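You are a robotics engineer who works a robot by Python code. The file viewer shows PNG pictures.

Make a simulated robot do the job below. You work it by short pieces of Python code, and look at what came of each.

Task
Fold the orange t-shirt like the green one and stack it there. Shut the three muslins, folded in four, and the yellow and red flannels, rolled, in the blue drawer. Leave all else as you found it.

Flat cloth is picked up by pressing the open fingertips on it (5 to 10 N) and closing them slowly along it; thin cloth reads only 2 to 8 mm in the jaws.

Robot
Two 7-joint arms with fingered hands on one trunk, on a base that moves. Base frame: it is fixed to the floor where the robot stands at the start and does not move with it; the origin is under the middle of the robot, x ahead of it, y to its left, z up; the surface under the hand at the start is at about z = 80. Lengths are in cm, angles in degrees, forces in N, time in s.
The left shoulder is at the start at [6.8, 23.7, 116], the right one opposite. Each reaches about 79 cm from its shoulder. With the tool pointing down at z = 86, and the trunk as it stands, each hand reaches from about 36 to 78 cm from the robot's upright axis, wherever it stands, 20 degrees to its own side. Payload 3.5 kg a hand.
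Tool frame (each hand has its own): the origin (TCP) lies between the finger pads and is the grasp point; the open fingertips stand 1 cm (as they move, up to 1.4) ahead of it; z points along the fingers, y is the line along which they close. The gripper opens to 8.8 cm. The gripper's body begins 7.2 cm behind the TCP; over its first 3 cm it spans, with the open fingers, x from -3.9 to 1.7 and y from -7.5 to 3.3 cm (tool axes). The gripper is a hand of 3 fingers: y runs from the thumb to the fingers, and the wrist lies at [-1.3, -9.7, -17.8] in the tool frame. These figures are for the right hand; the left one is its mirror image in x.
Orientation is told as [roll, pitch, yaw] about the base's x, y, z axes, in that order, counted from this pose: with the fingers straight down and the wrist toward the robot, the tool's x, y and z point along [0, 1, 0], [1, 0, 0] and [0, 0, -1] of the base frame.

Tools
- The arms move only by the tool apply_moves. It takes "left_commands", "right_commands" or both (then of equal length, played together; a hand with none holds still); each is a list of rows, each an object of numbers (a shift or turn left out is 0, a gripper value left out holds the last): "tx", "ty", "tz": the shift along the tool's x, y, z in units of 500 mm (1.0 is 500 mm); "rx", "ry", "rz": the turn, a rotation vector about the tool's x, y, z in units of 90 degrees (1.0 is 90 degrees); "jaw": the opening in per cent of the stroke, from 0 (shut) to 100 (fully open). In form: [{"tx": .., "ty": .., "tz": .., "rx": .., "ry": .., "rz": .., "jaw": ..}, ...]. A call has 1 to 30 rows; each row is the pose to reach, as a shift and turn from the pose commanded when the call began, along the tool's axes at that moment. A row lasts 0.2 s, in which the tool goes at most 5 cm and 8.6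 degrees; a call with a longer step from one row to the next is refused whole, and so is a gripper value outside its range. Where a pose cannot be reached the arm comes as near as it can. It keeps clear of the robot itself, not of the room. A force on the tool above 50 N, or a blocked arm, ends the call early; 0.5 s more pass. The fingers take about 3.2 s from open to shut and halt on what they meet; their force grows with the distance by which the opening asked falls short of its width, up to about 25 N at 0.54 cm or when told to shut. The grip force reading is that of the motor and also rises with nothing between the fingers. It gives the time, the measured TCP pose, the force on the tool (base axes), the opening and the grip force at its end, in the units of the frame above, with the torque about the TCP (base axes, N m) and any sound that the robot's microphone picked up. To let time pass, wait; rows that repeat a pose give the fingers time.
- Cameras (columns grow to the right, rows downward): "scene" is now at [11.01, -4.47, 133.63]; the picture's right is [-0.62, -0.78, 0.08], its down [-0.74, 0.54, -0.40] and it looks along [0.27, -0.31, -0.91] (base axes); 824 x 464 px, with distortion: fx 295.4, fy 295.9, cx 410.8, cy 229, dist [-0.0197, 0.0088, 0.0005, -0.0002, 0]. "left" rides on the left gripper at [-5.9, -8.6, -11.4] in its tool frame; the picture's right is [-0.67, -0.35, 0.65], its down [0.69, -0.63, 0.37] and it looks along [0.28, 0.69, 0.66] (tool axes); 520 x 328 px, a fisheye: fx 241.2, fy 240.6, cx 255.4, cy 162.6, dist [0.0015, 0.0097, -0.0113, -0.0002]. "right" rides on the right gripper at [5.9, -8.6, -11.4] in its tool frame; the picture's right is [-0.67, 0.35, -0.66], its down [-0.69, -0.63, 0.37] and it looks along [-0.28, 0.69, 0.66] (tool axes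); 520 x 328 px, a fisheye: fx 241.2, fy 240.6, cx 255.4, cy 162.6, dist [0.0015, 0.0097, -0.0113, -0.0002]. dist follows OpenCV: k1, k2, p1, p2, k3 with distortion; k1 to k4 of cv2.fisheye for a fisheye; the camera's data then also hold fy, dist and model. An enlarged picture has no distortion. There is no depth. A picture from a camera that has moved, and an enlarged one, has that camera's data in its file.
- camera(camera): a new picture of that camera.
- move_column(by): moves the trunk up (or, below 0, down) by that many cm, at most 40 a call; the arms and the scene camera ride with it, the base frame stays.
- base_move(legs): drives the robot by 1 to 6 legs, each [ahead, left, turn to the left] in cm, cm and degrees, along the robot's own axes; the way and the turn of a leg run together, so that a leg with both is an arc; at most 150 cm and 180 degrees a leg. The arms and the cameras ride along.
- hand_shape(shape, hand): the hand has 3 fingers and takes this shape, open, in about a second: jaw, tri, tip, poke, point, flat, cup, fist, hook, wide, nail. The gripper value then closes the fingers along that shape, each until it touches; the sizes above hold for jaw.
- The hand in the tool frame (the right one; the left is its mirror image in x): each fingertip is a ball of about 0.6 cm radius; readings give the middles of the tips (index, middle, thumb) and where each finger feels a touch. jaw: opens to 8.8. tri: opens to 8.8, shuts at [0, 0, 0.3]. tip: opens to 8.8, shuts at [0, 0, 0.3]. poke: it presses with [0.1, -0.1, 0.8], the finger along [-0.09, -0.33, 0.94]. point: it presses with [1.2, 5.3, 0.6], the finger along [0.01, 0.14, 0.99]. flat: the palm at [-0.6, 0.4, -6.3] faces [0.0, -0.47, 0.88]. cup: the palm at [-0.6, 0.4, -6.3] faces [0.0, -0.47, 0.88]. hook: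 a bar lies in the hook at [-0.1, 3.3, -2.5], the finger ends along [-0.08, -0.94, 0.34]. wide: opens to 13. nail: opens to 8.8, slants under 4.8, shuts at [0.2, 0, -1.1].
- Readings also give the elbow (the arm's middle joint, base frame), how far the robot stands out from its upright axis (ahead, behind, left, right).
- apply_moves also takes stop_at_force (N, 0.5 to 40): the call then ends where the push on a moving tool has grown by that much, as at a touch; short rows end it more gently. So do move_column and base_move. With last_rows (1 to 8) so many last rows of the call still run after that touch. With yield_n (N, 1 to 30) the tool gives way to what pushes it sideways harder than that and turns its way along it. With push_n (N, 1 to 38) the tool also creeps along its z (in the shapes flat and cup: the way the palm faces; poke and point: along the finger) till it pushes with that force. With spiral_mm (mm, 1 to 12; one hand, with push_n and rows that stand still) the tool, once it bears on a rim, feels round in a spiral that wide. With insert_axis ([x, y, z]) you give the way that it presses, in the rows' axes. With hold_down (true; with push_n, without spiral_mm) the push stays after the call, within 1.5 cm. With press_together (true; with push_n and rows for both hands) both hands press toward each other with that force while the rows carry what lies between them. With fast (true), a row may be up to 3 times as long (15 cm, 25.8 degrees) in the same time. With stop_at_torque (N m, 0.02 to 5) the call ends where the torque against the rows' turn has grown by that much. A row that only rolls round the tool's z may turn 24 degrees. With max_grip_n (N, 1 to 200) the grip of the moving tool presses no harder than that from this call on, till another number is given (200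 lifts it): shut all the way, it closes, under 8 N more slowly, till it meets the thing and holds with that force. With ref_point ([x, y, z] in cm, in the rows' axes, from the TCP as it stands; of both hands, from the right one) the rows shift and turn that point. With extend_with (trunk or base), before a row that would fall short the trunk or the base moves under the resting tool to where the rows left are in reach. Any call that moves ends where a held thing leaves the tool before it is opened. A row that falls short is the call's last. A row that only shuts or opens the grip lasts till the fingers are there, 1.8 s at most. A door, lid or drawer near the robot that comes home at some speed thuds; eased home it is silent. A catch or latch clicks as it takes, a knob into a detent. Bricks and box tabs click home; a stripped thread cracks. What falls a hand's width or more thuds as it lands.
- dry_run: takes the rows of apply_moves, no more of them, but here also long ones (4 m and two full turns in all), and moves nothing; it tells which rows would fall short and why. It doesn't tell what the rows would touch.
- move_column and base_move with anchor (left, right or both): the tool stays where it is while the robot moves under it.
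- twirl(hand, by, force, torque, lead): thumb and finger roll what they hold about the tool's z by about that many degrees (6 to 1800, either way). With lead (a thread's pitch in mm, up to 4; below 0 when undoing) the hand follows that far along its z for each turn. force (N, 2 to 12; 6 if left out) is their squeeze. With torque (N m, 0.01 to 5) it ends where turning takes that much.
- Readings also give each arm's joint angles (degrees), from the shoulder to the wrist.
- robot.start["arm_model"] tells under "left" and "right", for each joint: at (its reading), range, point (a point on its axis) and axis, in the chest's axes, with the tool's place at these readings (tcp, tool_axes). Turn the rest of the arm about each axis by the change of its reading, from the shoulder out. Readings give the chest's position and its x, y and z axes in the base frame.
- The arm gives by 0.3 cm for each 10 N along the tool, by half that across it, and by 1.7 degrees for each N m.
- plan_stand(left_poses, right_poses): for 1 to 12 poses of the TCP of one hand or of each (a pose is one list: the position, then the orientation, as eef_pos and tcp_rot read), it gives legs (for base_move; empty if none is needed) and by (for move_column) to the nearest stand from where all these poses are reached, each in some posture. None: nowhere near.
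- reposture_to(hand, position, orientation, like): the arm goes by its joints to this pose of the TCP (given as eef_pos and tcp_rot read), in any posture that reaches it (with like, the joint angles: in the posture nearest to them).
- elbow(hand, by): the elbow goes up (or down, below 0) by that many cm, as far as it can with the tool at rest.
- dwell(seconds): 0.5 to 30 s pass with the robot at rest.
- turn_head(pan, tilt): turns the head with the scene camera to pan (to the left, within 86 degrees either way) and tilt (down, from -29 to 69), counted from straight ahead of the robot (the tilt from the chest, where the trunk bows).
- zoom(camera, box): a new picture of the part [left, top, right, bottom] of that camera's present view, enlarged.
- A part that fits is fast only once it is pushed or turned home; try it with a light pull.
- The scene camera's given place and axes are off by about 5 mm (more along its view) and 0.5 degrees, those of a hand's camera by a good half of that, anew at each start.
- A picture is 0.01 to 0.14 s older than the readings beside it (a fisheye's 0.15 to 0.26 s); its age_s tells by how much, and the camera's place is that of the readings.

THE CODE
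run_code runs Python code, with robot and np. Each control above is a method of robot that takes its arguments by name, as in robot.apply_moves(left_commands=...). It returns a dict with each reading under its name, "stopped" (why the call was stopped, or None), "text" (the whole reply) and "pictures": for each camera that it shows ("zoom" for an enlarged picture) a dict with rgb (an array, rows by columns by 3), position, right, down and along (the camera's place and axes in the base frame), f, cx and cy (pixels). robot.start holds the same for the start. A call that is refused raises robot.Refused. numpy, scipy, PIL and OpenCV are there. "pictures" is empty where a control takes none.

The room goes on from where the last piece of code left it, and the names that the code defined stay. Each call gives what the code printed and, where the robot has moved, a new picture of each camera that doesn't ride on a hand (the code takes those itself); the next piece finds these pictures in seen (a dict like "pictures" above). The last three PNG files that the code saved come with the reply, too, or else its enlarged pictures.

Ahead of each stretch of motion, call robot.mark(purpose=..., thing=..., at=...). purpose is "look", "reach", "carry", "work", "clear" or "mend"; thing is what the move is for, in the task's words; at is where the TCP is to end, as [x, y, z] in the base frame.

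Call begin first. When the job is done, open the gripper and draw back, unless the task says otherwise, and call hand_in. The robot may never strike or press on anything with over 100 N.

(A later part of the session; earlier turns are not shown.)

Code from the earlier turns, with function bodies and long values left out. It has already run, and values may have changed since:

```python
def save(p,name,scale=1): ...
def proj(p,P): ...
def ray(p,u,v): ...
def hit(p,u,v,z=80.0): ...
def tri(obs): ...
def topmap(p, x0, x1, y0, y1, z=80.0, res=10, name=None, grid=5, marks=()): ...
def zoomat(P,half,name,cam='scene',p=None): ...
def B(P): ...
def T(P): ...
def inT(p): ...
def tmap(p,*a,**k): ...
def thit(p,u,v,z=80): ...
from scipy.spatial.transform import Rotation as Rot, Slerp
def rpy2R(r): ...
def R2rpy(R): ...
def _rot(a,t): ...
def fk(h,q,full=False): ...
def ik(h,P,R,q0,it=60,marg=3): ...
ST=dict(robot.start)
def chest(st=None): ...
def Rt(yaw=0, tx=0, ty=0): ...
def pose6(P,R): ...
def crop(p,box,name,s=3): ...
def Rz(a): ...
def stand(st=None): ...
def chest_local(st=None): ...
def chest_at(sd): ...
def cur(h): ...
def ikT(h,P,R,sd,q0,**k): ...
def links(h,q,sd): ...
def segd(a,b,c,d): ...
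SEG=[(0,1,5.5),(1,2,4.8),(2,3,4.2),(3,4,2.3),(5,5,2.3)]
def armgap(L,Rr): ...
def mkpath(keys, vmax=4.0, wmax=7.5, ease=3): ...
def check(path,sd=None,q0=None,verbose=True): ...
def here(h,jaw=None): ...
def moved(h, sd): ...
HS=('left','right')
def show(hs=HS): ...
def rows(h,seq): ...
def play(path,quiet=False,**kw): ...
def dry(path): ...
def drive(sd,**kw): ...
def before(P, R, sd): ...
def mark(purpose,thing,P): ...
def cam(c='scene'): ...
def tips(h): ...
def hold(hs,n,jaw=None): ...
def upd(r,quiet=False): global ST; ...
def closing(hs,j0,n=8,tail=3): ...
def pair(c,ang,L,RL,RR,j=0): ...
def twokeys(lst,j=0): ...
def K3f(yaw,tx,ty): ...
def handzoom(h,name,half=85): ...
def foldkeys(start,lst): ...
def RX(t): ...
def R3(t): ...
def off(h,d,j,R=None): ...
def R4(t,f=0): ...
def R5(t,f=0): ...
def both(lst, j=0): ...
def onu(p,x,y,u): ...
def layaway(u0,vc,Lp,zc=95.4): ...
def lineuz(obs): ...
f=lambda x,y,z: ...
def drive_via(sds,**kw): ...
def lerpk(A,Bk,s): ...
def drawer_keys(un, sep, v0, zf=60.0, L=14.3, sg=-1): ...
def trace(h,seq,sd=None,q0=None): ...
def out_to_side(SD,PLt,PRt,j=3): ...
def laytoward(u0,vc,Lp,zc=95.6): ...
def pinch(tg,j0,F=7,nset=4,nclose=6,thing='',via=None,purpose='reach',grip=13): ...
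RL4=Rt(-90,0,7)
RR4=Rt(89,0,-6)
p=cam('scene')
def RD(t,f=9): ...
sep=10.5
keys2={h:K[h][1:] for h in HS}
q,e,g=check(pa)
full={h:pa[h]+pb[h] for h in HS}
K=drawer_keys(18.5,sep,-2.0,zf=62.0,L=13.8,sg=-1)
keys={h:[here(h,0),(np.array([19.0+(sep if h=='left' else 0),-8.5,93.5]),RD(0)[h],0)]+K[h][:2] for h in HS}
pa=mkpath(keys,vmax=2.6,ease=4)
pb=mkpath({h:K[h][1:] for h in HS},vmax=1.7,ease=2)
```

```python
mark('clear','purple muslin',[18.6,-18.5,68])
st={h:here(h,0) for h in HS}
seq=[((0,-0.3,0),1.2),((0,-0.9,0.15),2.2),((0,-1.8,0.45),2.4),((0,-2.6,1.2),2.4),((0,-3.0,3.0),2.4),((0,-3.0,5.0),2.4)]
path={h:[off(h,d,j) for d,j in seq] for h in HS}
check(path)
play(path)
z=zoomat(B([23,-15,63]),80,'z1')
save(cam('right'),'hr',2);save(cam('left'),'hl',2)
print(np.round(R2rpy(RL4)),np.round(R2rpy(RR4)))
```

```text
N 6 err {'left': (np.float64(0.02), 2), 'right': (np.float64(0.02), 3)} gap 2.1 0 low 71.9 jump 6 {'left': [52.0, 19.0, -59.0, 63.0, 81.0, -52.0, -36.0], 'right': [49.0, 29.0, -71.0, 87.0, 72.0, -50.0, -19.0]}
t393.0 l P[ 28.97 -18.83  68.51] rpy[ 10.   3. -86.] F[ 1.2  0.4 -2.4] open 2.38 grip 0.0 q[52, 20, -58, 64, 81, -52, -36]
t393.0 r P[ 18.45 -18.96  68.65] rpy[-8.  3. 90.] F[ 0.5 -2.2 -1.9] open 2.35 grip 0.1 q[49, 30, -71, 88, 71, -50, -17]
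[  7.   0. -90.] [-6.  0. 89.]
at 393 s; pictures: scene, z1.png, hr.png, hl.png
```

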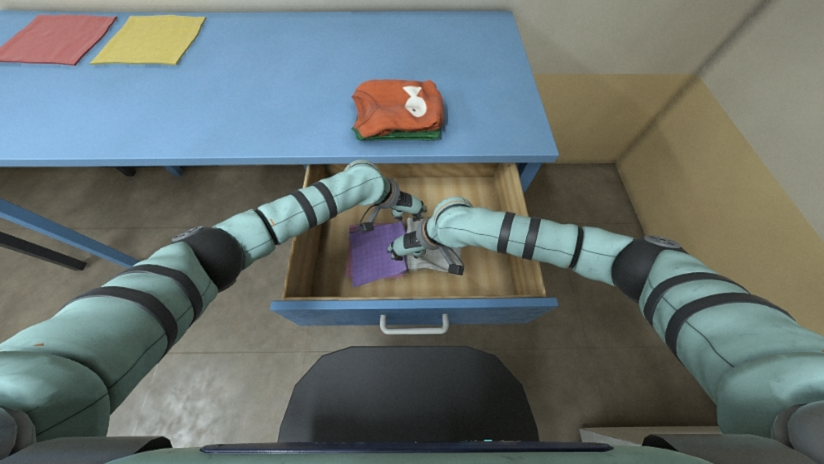

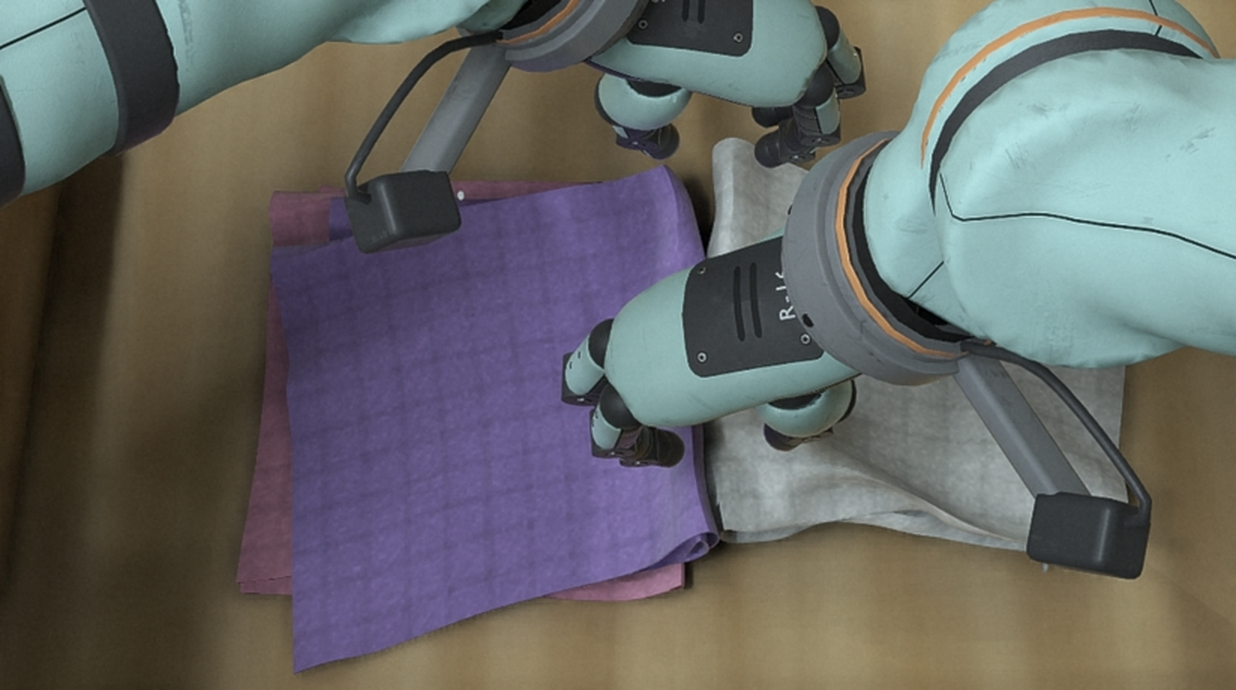

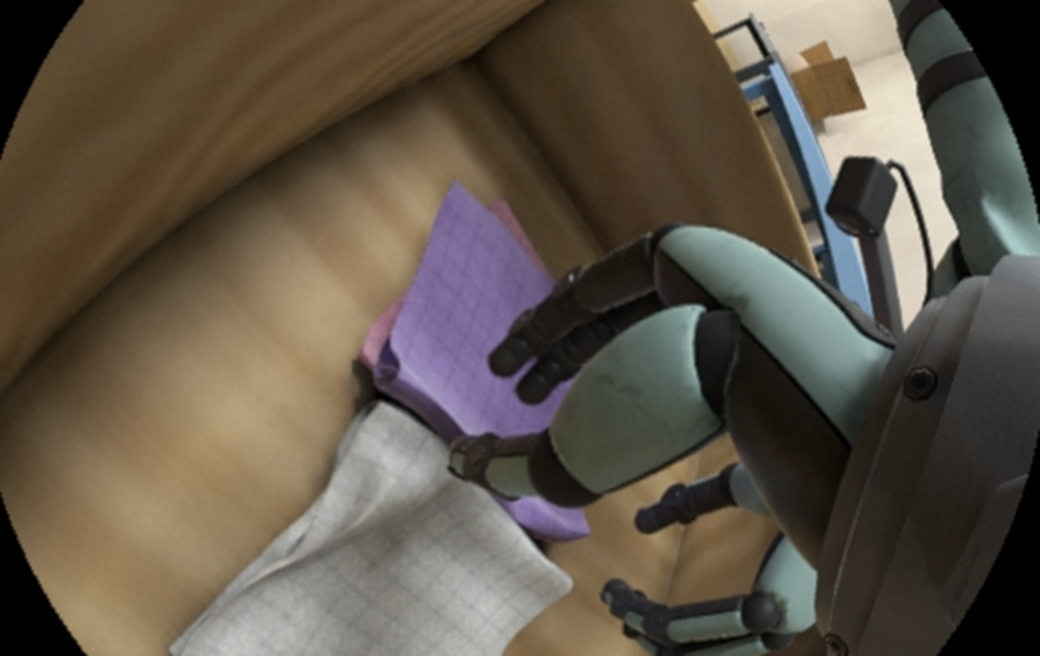

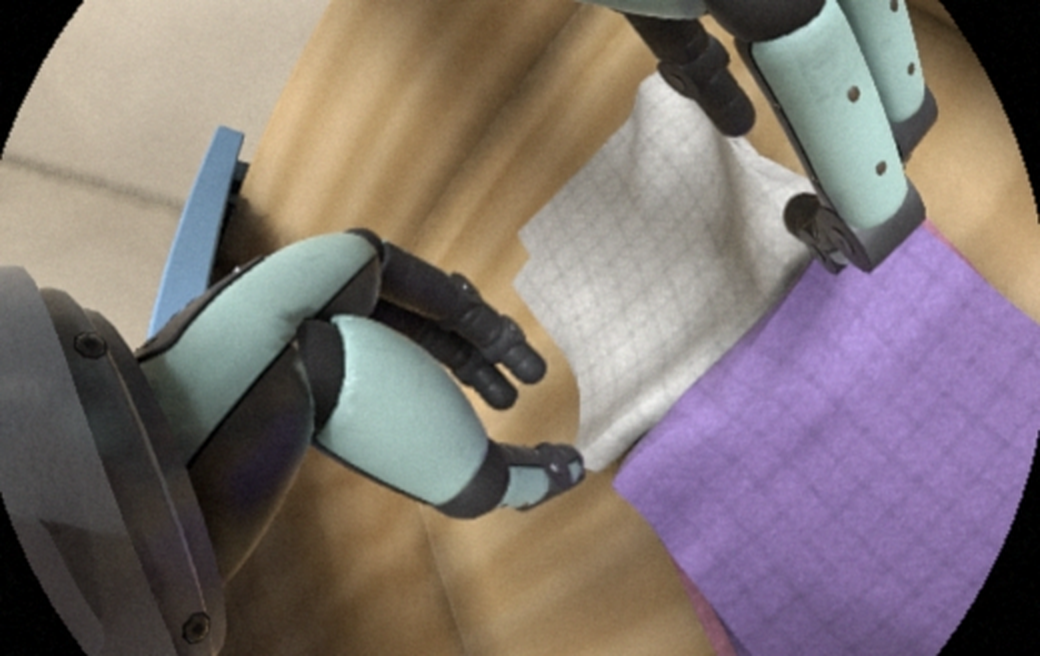

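```python
print(SEG)
SD=np.array([11,60,0.])
def RS(tx=0,lean=8,yaw=0): return {'left':RY_(tx)@Rt(-yaw,0,-lean),'right':RY_(tx)@Rt(yaw,0,lean)}
def RY_(t): return Rot.from_euler('y',t,degrees=True).as_matrix()   # +t: top of the hand leans away from the robot
print(np.round(RS(20)['right'][:,2],2),np.round(Rt(0,20,0)[:,2],2))
q0={'left':[45,35,-20,90,0,-40,0],'right':[45,35,-20,90,0,-40,0]}
for x,z_ in ((64,81),(70,82),(56,82),(48,83),(50,104),(56,104)):
    out=[]
    for tx in (-35,-20,0,20,35,50):
        R=RS(tx);P={'left':np.array([SD[0]+x,SD[1]+8,z_]),'right':np.array([SD[0]+x,SD[1]-8,z_])}
        qq={};ee=0
        for h in HS:
            best=None
            for g in ([45,35,-20,90,0,-40,0],[60,35,-50,90,90,-60,0],[50,50,-60,80,60,-60,30]):
                qn,e=ikT(h,P[h],R[h],SD,np.array(g,float))
                if best is None or e<best[1]-.02: best=(qn,e)
            qq[h]=best[0];ee=max(ee,best[1])
        g=armgap(links('left',qq['left'],SD),links('right',qq['right'],SD))
        print(x,z_,tx,'err',round(ee,2),'gap',round(g,1),np.round(qq['right']).astype(int).tolist())
print(robot.start['arm_model']['right'])
```

```text
[(0, 1, 5.5), (1, 2, 4.8), (2, 3, 4.2), (3, 4, 2.3), (5, 5, 2.3)]
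[-0.34  0.14 -0.93] [-0.34  0.   -0.94]
64 81 -35 err 0.0 gap 2.9 [29, -4, -7, 79, -11, -33, 35]
64 81 -20 err 0.0 gap 2.9 [35, -4, -5, 79, 6, -56, 35]
64 81 0 err 0.0 gap 2.9 [48, -4, 4, 68, 19, -80, 38]
64 81 20 err 0.01 gap 2.9 [66, -1, 12, 40, 27, -92, 42]
64 81 35 err 2.31 gap 4.4 [76, 3, 11, 20, 35, -93, 44]
64 81 50 err 5.99 gap 7.2 [76, 4, 13, 20, 40, -105, 50]
70 82 -35 err 0.01 gap 2.9 [42, -3, -2, 63, -13, -27, 35]
70 82 -20 err 0.01 gap 2.9 [48, -1, -2, 60, 6, -48, 34]
70 82 0 err 0.01 gap 2.9 [64, 1, 4, 41, 20, -66, 35]
70 82 20 err 2.83 gap 4.0 [81, 14, -60, 22, 88, -66, 45]
70 82 35 err 6.28 gap 5.3 [81, 15, -56, 23, 92, -78, 49]
70 82 50 err 9.94 gap 6.9 [81, 14, -49, 20, 94, -92, 52]
56 82 -35 err 0.0 gap 2.9 [14, -5, -13, 100, -10, -41, 34]
56 82 -20 err 0.01 gap 2.9 [21, -6, -10, 100, 6, -66, 35]
56 82 0 err 0.01 gap 2.9 [33, -11, 1, 93, 20, -94, 40]
56 82 20 err 0.0 gap 2.9 [48, -13, 14, 77, 27, -115, 47]
56 82 35 err 0.0 gap 2.9 [60, -11, 24, 57, 30, -125, 53]
56 82 50 err 0.21 gap 3.0 [81, 2, 27, 11, 31, -111, 51]
48 83 -35 err 0.02 gap 2.9 [-1, -4, -21, 115, -12, -44, 35]
48 83 -20 err 0.0 gap 2.9 [7, -7, -17, 117, 4, -71, 36]
48 83 0 err 0.0 gap 2.9 [19, -16, -5, 112, 19, -103, 40]
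48 83 20 err 0.01 gap 2.9 [34, -20, 8, 100, 31, -130, 52]
48 83 35 err 0.02 gap 2.9 [45, -20, 18, 86, 42, -148, 65]
48 83 50 err 0.02 gap 2.9 [74, 34, -70, 70, 121, -100, 84]
50 104 -35 err 0.01 gap 2.9 [28, -11, -13, 133, 12, -98, 40]
50 104 -20 err 0.02 gap 2.9 [40, -19, -3, 128, 23, -124, 46]
50 104 0 err 0.01 gap 2.9 [78, 51, -51, 118, 91, -110, 114]
50 104 20 err 0.0 gap 2.9 [90, 52, -61, 101, 114, -105, 105]
50 104 35 err 0.01 gap 2.9 [95, 48, -68, 87, 132, -109, 99]
50 104 50 err 0.02 gap -4.0 [125, -20, 126, 70, -54, -129, 29]
56 104 -35 err 0.0 gap 2.9 [36, -8, -7, 121, 13, -91, 39]
56 104 -20 err 0.02 gap 2.9 [47, -13, 2, 115, 24, -115, 45]
56 104 0 err 0.01 gap 2.9 [63, -20, 19, 102, 32, -140, 54]
56 104 20 err 0.0 gap 2.9 [91, 45, -61, 84, 112, -104, 94]
56 104 35 err 0.0 gap 2.9 [94, -19, 62, 66, 21, -161, 64]
56 104 50 err 0.01 gap 2.9 [103, -9, 81, 40, 10, -161, 72]
{'at': [0.49, 100.35, -23.81, 125.09, 50.92, -39.65, 74.88], 'range': [[-66.0, 170.0], [-23.0, 147.0], [-147.0, 147.0], [2.0, 144.0], [-164.0, 164.0], [-164.0, 164.0], [-172.0, 172.0]], 'point': [[3.74, -17.11, 0.12], [3.76, -23.85, 0.13], [3.76, -32.74, 1.77], [6.42, -53.67, 4.47], [14.83, -51.47, 0.4], [29.45, -41.61, -7.78], [33.31, -41.62, -11.7]], 'axis': [[-0.0008, -0.9549, 0.2971], [-0.9999, -0.0024, -0.0103], [0.0004, -0.9834, 0.1813], [0.3939, 0.1668, 0.9039], [0.7519, 0.5072, -0.4213], [0.9465, -0.2237, 0.2327], [0.703, -0.0013, -0.7112]], 'slides': [False, False, False, False, False, False, False], 'tcp': [41.42, -40.38, -24.12], 'tool_axes': [[-0.0015, 1.0, -0.0033], [0.9911, 0.0019, 0.1334], [0.1334, -0.003, -0.9911]]}
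at 393 s; pictures: none, as the robot has not moved
```

```python
SD=np.array([12.0,60.2,0.])
Rf=RS(-8)
PL,RL=before([SD[0]+55,SD[1]+9,93],Rf['left'],SD);PR,RR=before([SD[0]+55,SD[1]-9,93],Rf['right'],SD)
L0=here('left');Q0=here('right');j=3.8
keys={'left':[L0,(L0[0]*[1,1,0]+[0,1.5,78],Rt(-80,0,8),3),(L0[0]*[1,0,0]+[-0.5,(L0[0][1]+PL[1])/2+2,87],Rt(-45,-3,1),j),(PL,RL,j)],
      'right':[Q0,(Q0[0]*[1,1,0]+[0.5,-1.5,78],Rt(84,0,-6),3),(Q0[0]*[1,0,0]+[5,(Q0[0][1]+PR[1])/2-2,87],Rt(45,-3,0),j),(PR,RR,j)]}
path=mkpath(keys,vmax=4,ease=2)
q,e,g=check(path);dry(path)
print(PL,PR)
if e<.3 and g>1:
    mark('reach','yellow flannel',[SD[0]+55,SD[1]-9,93])
    r=play(path)
    if not r.get('stopped'):
        p0=cam('scene');save(zoomat(B([23,-18,62]),80,None),'z0',1.5)
        drive_via([(-21.8,10,0),(-16,36,0),tuple(SD)])
        show()
        p=cam('scene')
        tmap(p,66,104,40,106,z=80.5,res=16,name='map')
```

```text
N 15 err {'left': (np.float64(0.01), 8), 'right': (np.float64(0.01), 4)} gap 2.4 0 low 78.7 jump 11 {'left': [54.0, 38.0, -43.0, 110.0, 56.0, -100.0, 95.0], 'right': [57.0, 42.0, -47.0, 110.0, 57.0, -96.0, 98.0]}
dry: every row is in reach
left fingertips at the last pose, as now bent (base frame): [[32.2, -16.6, 93.1], [32.5, -15.3, 92.8], [28.8, -15.5, 92.5]]
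right fingertips at the last pose, as now bent (base frame): [[29.2, -33.2, 93.0], [29.0, -34.6, 92.8], [25.5, -33.0, 92.4]]
[ 32.66138794 -10.45051655  93.        ] [ 32.44148193 -28.4491732   93.        ]
t397.1 l P[ 32.7 -10.6  93. ] rpy[-8. -8. -1.] F[ 0.9 -0.7 -1. ] open 3.65 grip 0.1 q[55, 39, -44, 111, 56, -99, 96]
t397.1 r P[ 32.47 -28.44  92.91] rpy[ 8. -8. -1.] F[ 0.8 -0.3 -1.4] open 3.7 grip 0.1 q[57, 42, -47, 111, 57, -97, 98]
stand [11.48 60.68  0.2 ] [60.0, 26.0, 44.0, 45.0]
t403.0 l P[66.54 69.64 92.98] rpy[-8. -8.  0.] F[ 1.   1.4 -0.4] open 3.65 grip 0.1 q[55, 39, -44, 111, 57, -99, 96]
t403.0 r P[66.65 51.75 92.87] rpy[ 8. -8.  0.] F[ 1.  -1.5 -3. ] open 3.7 grip 0.1 q[57, 42, -47, 111, 57, -97, 98]
at 403 s; pictures: scene, z0.png, map.png
```

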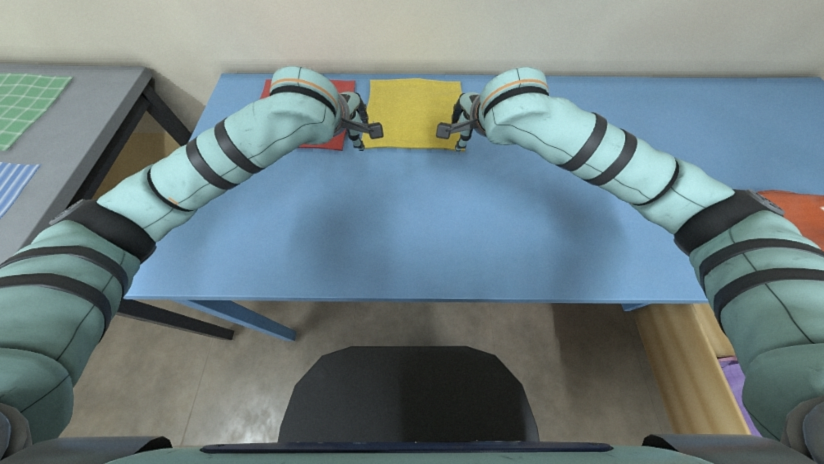

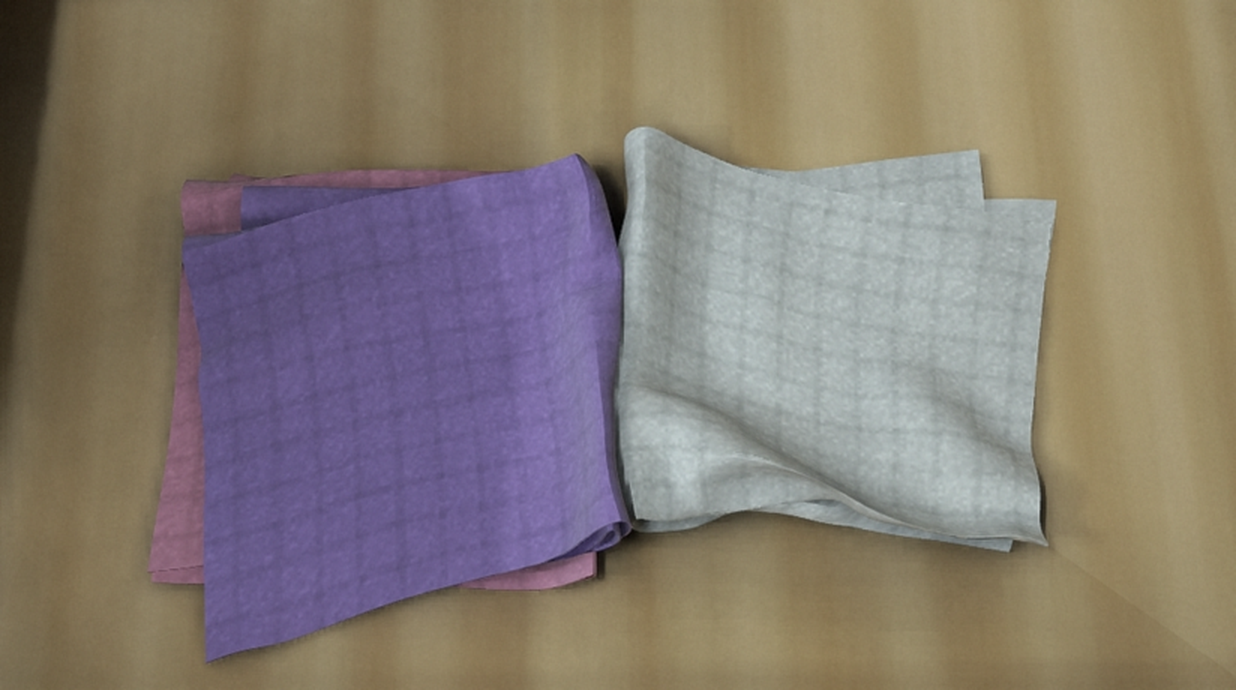

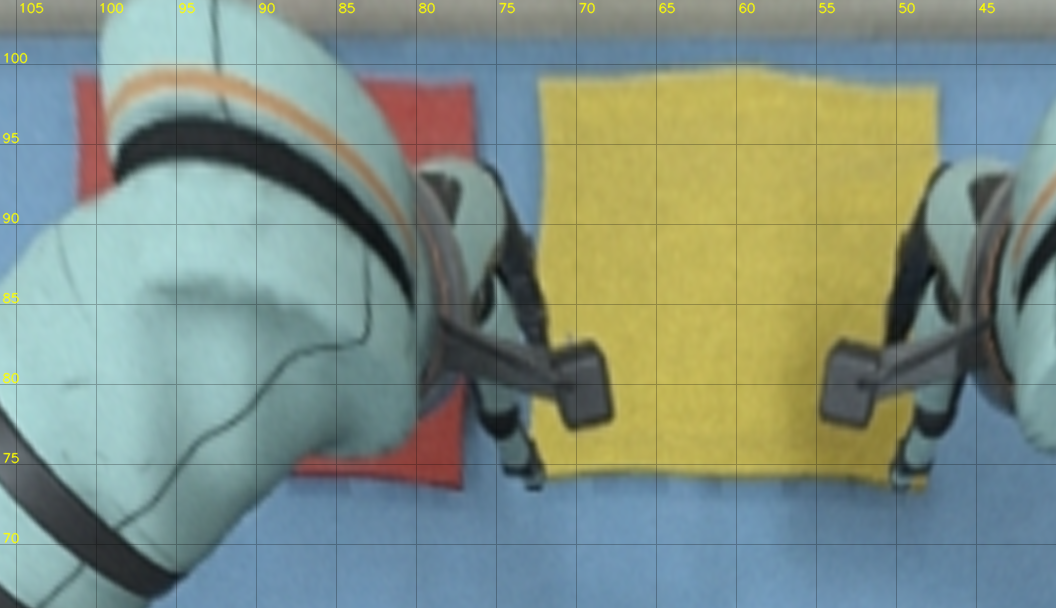

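```python
pl=cam('left');pr=cam('right')
a=tmap(pl,70,90,44,76,z=80.5,res=20,name='ml',grid=2);b=tmap(pr,70,90,44,76,z=80.5,res=20,name='mr',grid=2)
z=zoomat(B([84,60,80.5]),62,'z1')
import importlib,shutil
print([m for m in ('numba','cffi','cython','matplotlib','torch','jax','mujoco') if importlib.util.find_spec(m)],shutil.which('gcc'),shutil.which('cc'))
import os;print(os.cpu_count())
```

```text
['mujoco'] None None
2
at 403 s; pictures: ml.png, mr.png, z1.png
```

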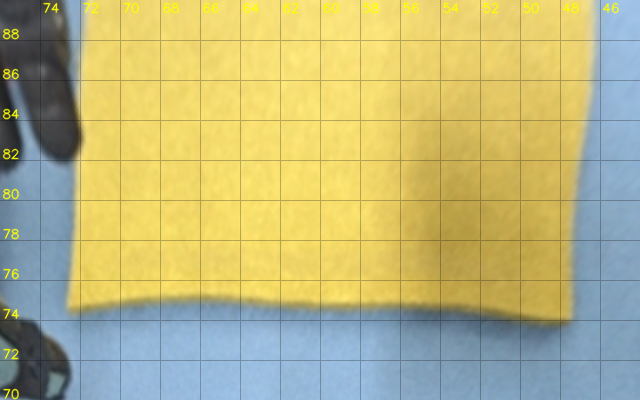

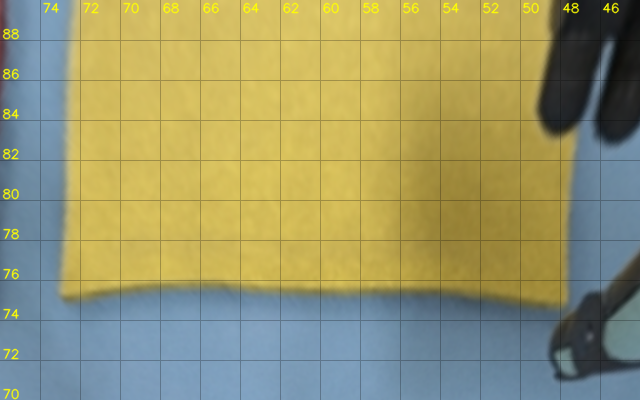

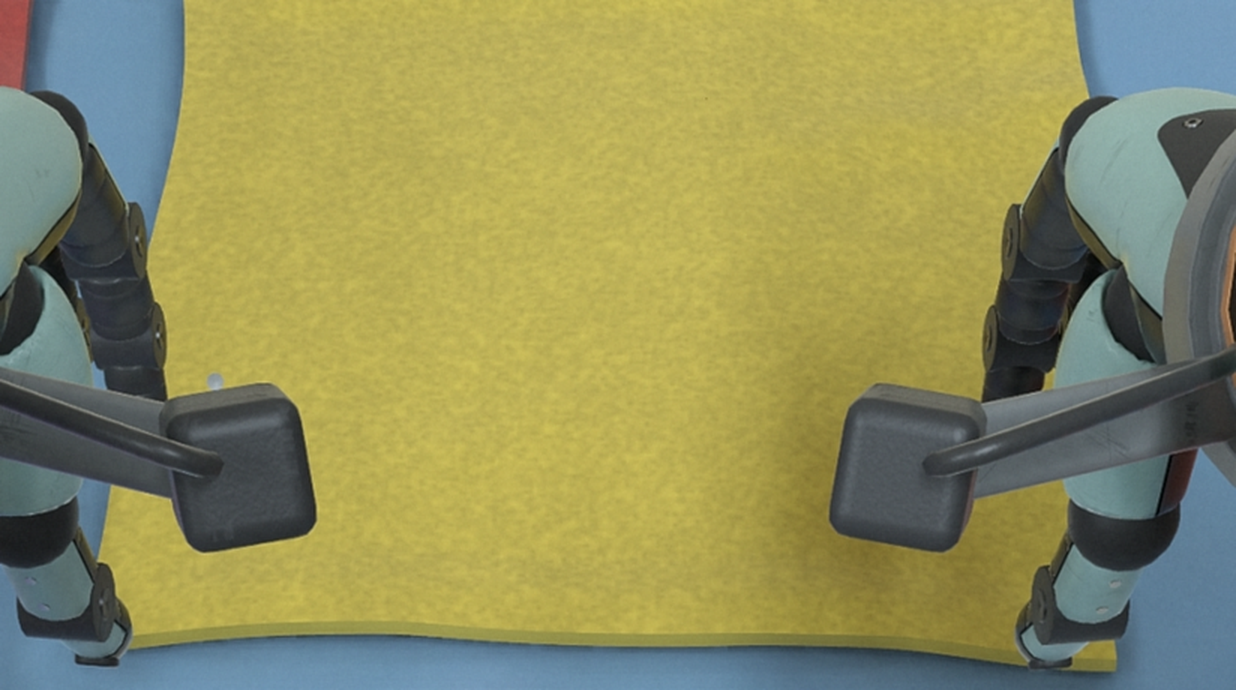

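```python
R0s=RS(0)
tg={'left':(np.array([78.5,67.7,81.5]),R0s['left']),'right':(np.array([78.15,52.7,81.5]),R0s['right'])}
J=3.8
keys={h:[here(h,J),(tg[h][0]+[-2.5,0.4*(1 if h=='left' else -1),5.5],RS(-3)[h],J),(tg[h][0]+[0,0,1.6],tg[h][1],J),(tg[h][0],tg[h][1],J)] for h in tg}
path=mkpath(keys,vmax=3,ease=2)
q,e,g=check(path);dry(path)
if e<.3 and g>0.8:
    mark('reach','yellow flannel',tg['right'][0])
    play(path)
    mark('work','yellow flannel',tg['right'][0])
    js=[J]*3+list(np.linspace(J,0,8)[1:])+[0]
    r=play({h:[(*cur(h),j) for j in js] for h in tg},push_n=7,max_grip_n=15)
    for h in tg: print(h,ST[h+'_fingertips'])
    z=zoomat(B([80,60,81]),62,'z1')
    save(cam('right'),'hr',2);save(cam('left'),'hl',2)
```

```text
N 7 err {'left': (np.float64(0.02), 4), 'right': (np.float64(0.02), 5)} gap 1.9 5 low 91.3 jump 11 {'left': [66.0, 21.0, -49.0, 55.0, 52.0, -64.0, 66.0], 'right': [65.0, 25.0, -52.0, 59.0, 54.0, -64.0, 69.0]}
dry: every row is in reach
left fingertips at the last pose, as now bent (base frame): [[90.8, 53.0, 81.4], [91.0, 54.3, 81.1], [86.0, 54.3, 81.3]]
right fingertips at the last pose, as now bent (base frame): [[88.2, 39.3, 81.4], [87.9, 37.9, 81.2], [83.1, 39.6, 81.3]]
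t404.9 l P[78.44 67.61 81.57] rpy[-8. -0. -0.] F[ 1.4 -0.3  2.1] open 3.67 grip 0.0 q[65, 21, -48, 57, 51, -66, 66]
t404.9 r P[78.07 52.62 81.52] rpy[ 8. -0. -0.] F[ 1.4 -0.3 -0.9] open 3.73 grip 0.1 q[64, 25, -51, 61, 53, -66, 69]
t410.4 l P[78.48 67.44 81.15] rpy[-8. -1. -0.] F[ 3.5 -0.3  7.1] open 1.0 grip 14.8 q[65, 20, -48, 56, 50, -64, 66]
t410.4 r P[78.08 52.8  81.13] rpy[ 8. -0.  0.] F[2.4 0.7 6.7] open 0.7 grip 14.9 q[64, 24, -51, 59, 52, -64, 68]
left [[-0.46, 0.9, 0.23], [1.02, 0.9, 0.2], [-0.06, -0.51, 0.04]]
right [[0.34, 0.93, 0.18], [-0.87, 0.7, 0.23], [0.0, -0.51, 0.09]]
at 410 s; pictures: scene, z1.png, hr.png, hl.png
```

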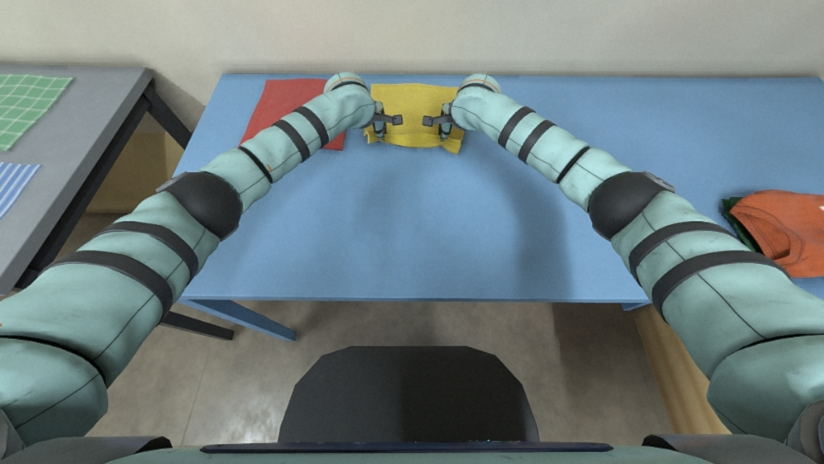

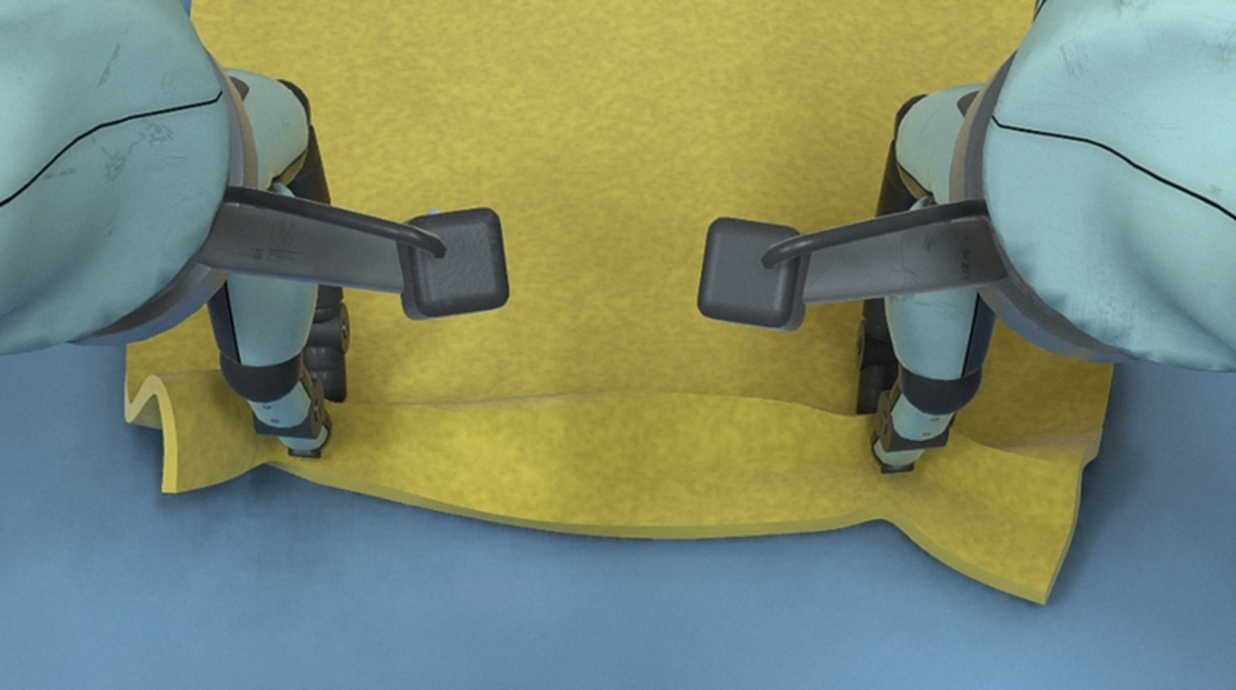

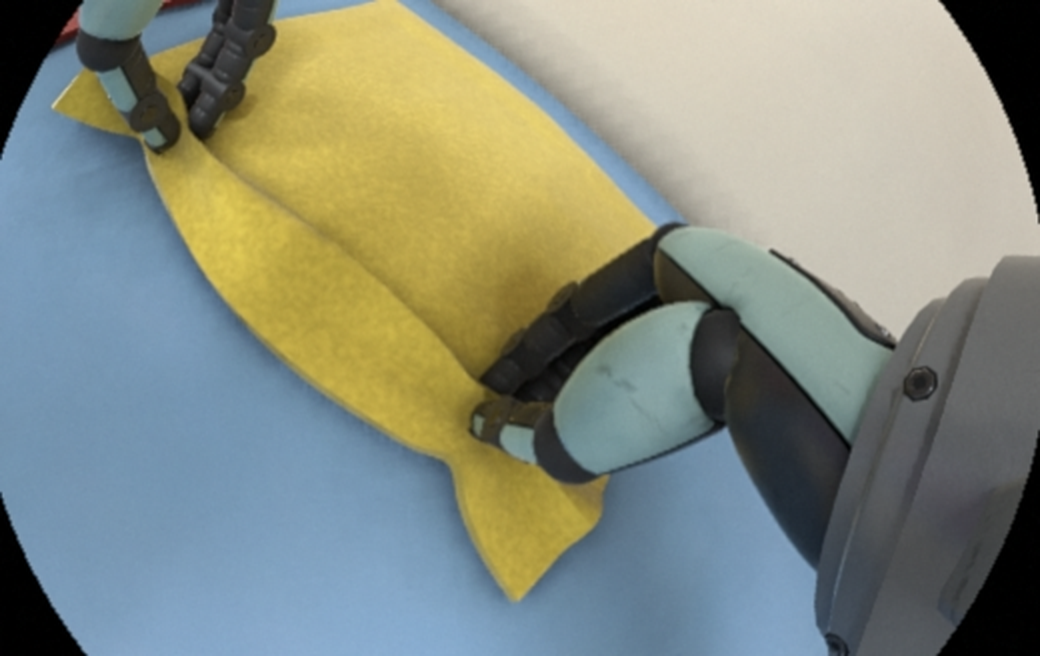

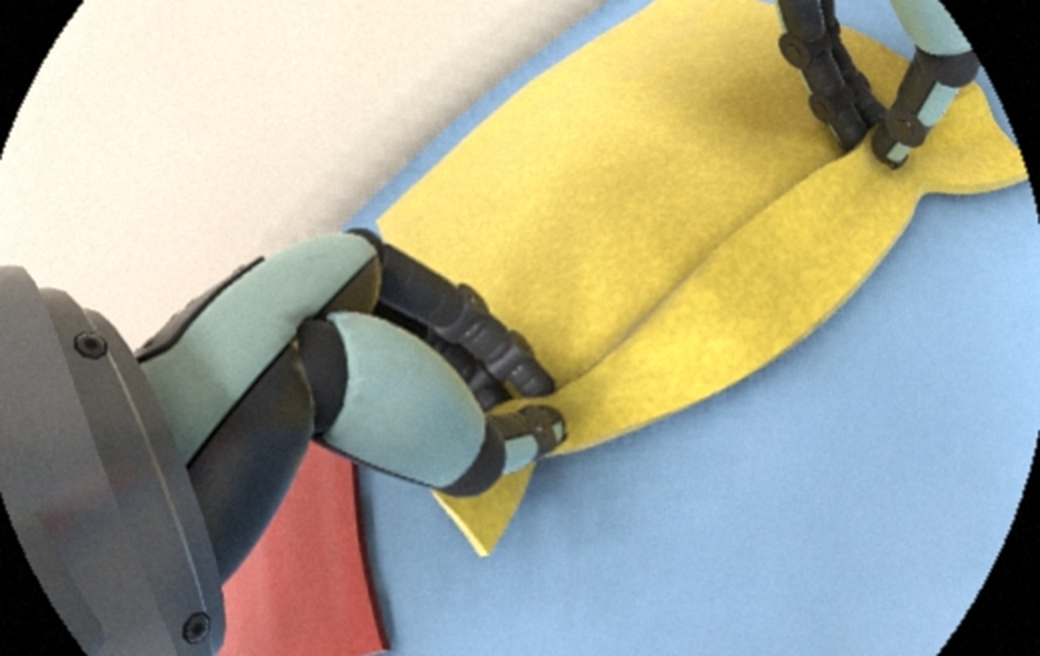

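```python
a=robot.zoom(camera='left',box=[400,40,510,130])['pictures']['zoom'];save(a,'a',1.4)
b=robot.zoom(camera='right',box=[20,15,130,105])['pictures']['zoom'];save(b,'b',1.4)
c=robot.zoom(camera='right',box=[200,160,320,310])['pictures']['zoom'];save(c,'c',1.4)
```

```text
at 410 s; pictures: a.png, b.png, c.png
```

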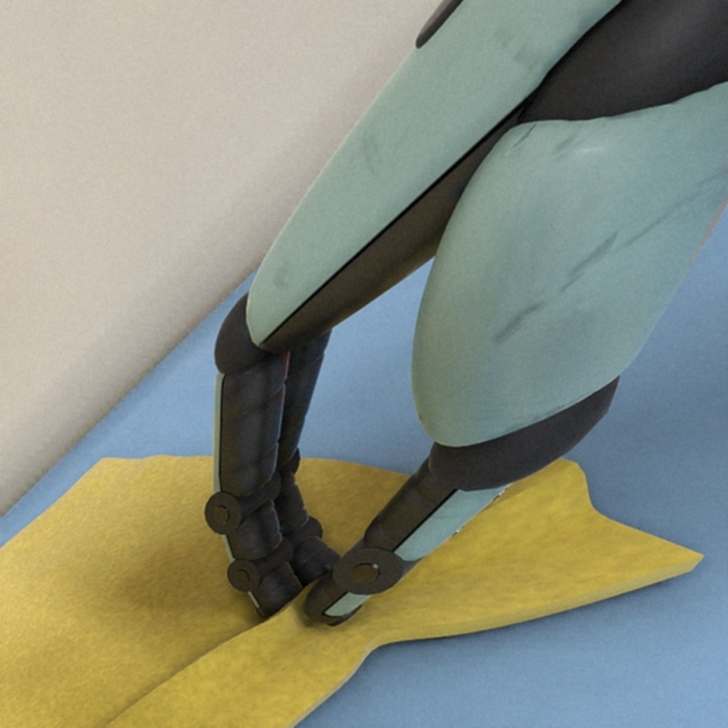

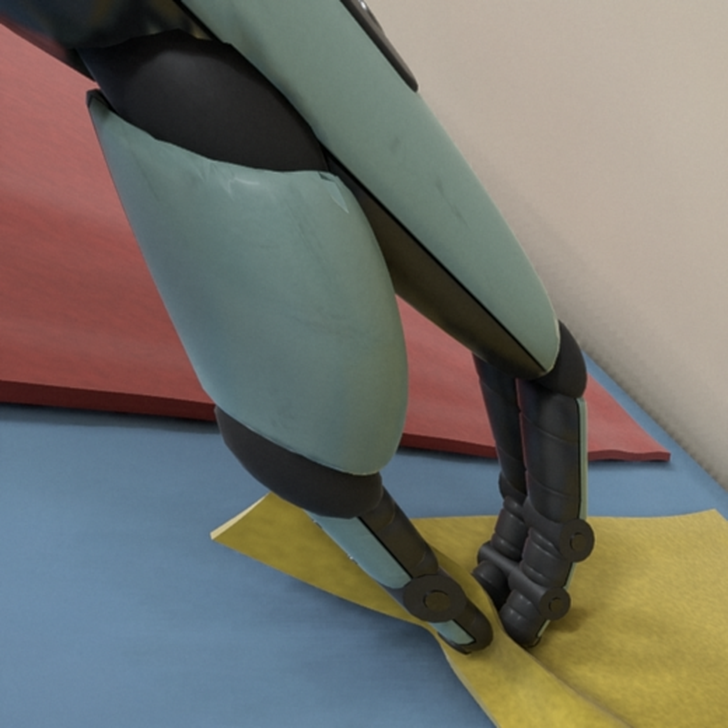

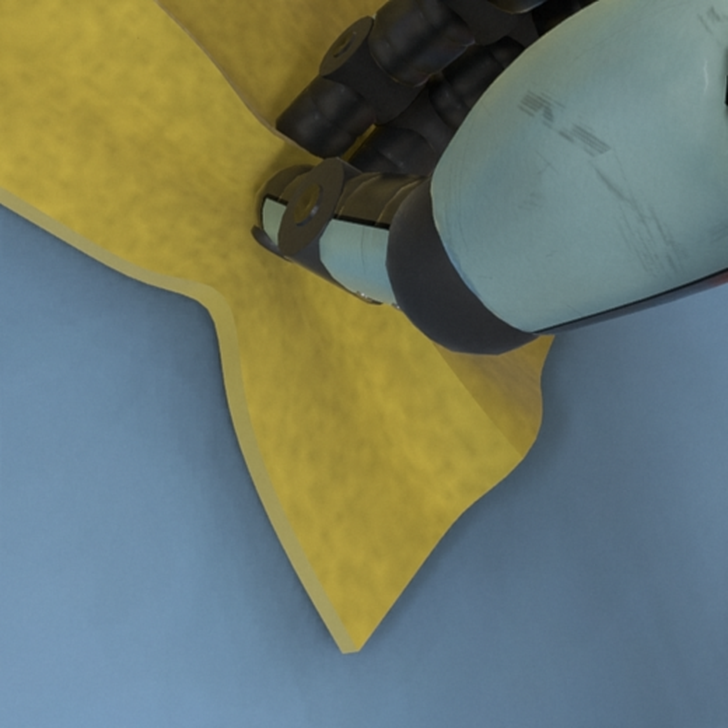

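```python
mark('work','yellow flannel',[73,52.7,88])
st={h:here(h,0) for h in HS}
keys={h:[st[h],off(h,(-0.3,0,1.8),0),off(h,(-2.2,0,4.8),0),off(h,(-5,0,7),0,RS(-5)[h])] for h in HS}
path=mkpath(keys,vmax=2,ease=2)
check(path)
r=play(path)
for h in HS: print(h,ST[h+'_fingertips'])
z=zoomat(B([76,60,85]),75,'z1')
save(cam('right'),'hr',2);save(cam('left'),'hl',2)
```

```text
N 6 err {'left': (np.float64(0.01), 0), 'right': (np.float64(0.01), 0)} gap 1.5 1 low 91.7 jump 8 {'left': [60.0, 29.0, -46.0, 84.0, 51.0, -83.0, 82.0], 'right': [60.0, 33.0, -48.0, 87.0, 52.0, -81.0, 84.0]}
t412.1 l P[73.5  67.54 87.79] rpy[-8. -5. -0.] F[ 1.5 -0.3 -1.1] open 0.75 grip 14.6 q[59, 29, -45, 85, 51, -83, 82]
t412.1 r P[73.12 52.72 87.81] rpy[ 8. -4. -0.] F[ 0.6 -2.6 -2.8] open 0.4 grip 14.8 q[60, 33, -48, 88, 52, -83, 84]
left [[-0.46, 0.94, 0.31], [0.92, 0.81, 0.24], [-0.06, -0.51, 0.04]]
right [[0.52, 0.87, 0.23], [-0.89, 0.57, 0.18], [0.08, -0.45, 0.12]]
at 412 s; pictures: scene, z1.png, hr.png, hl.png
```

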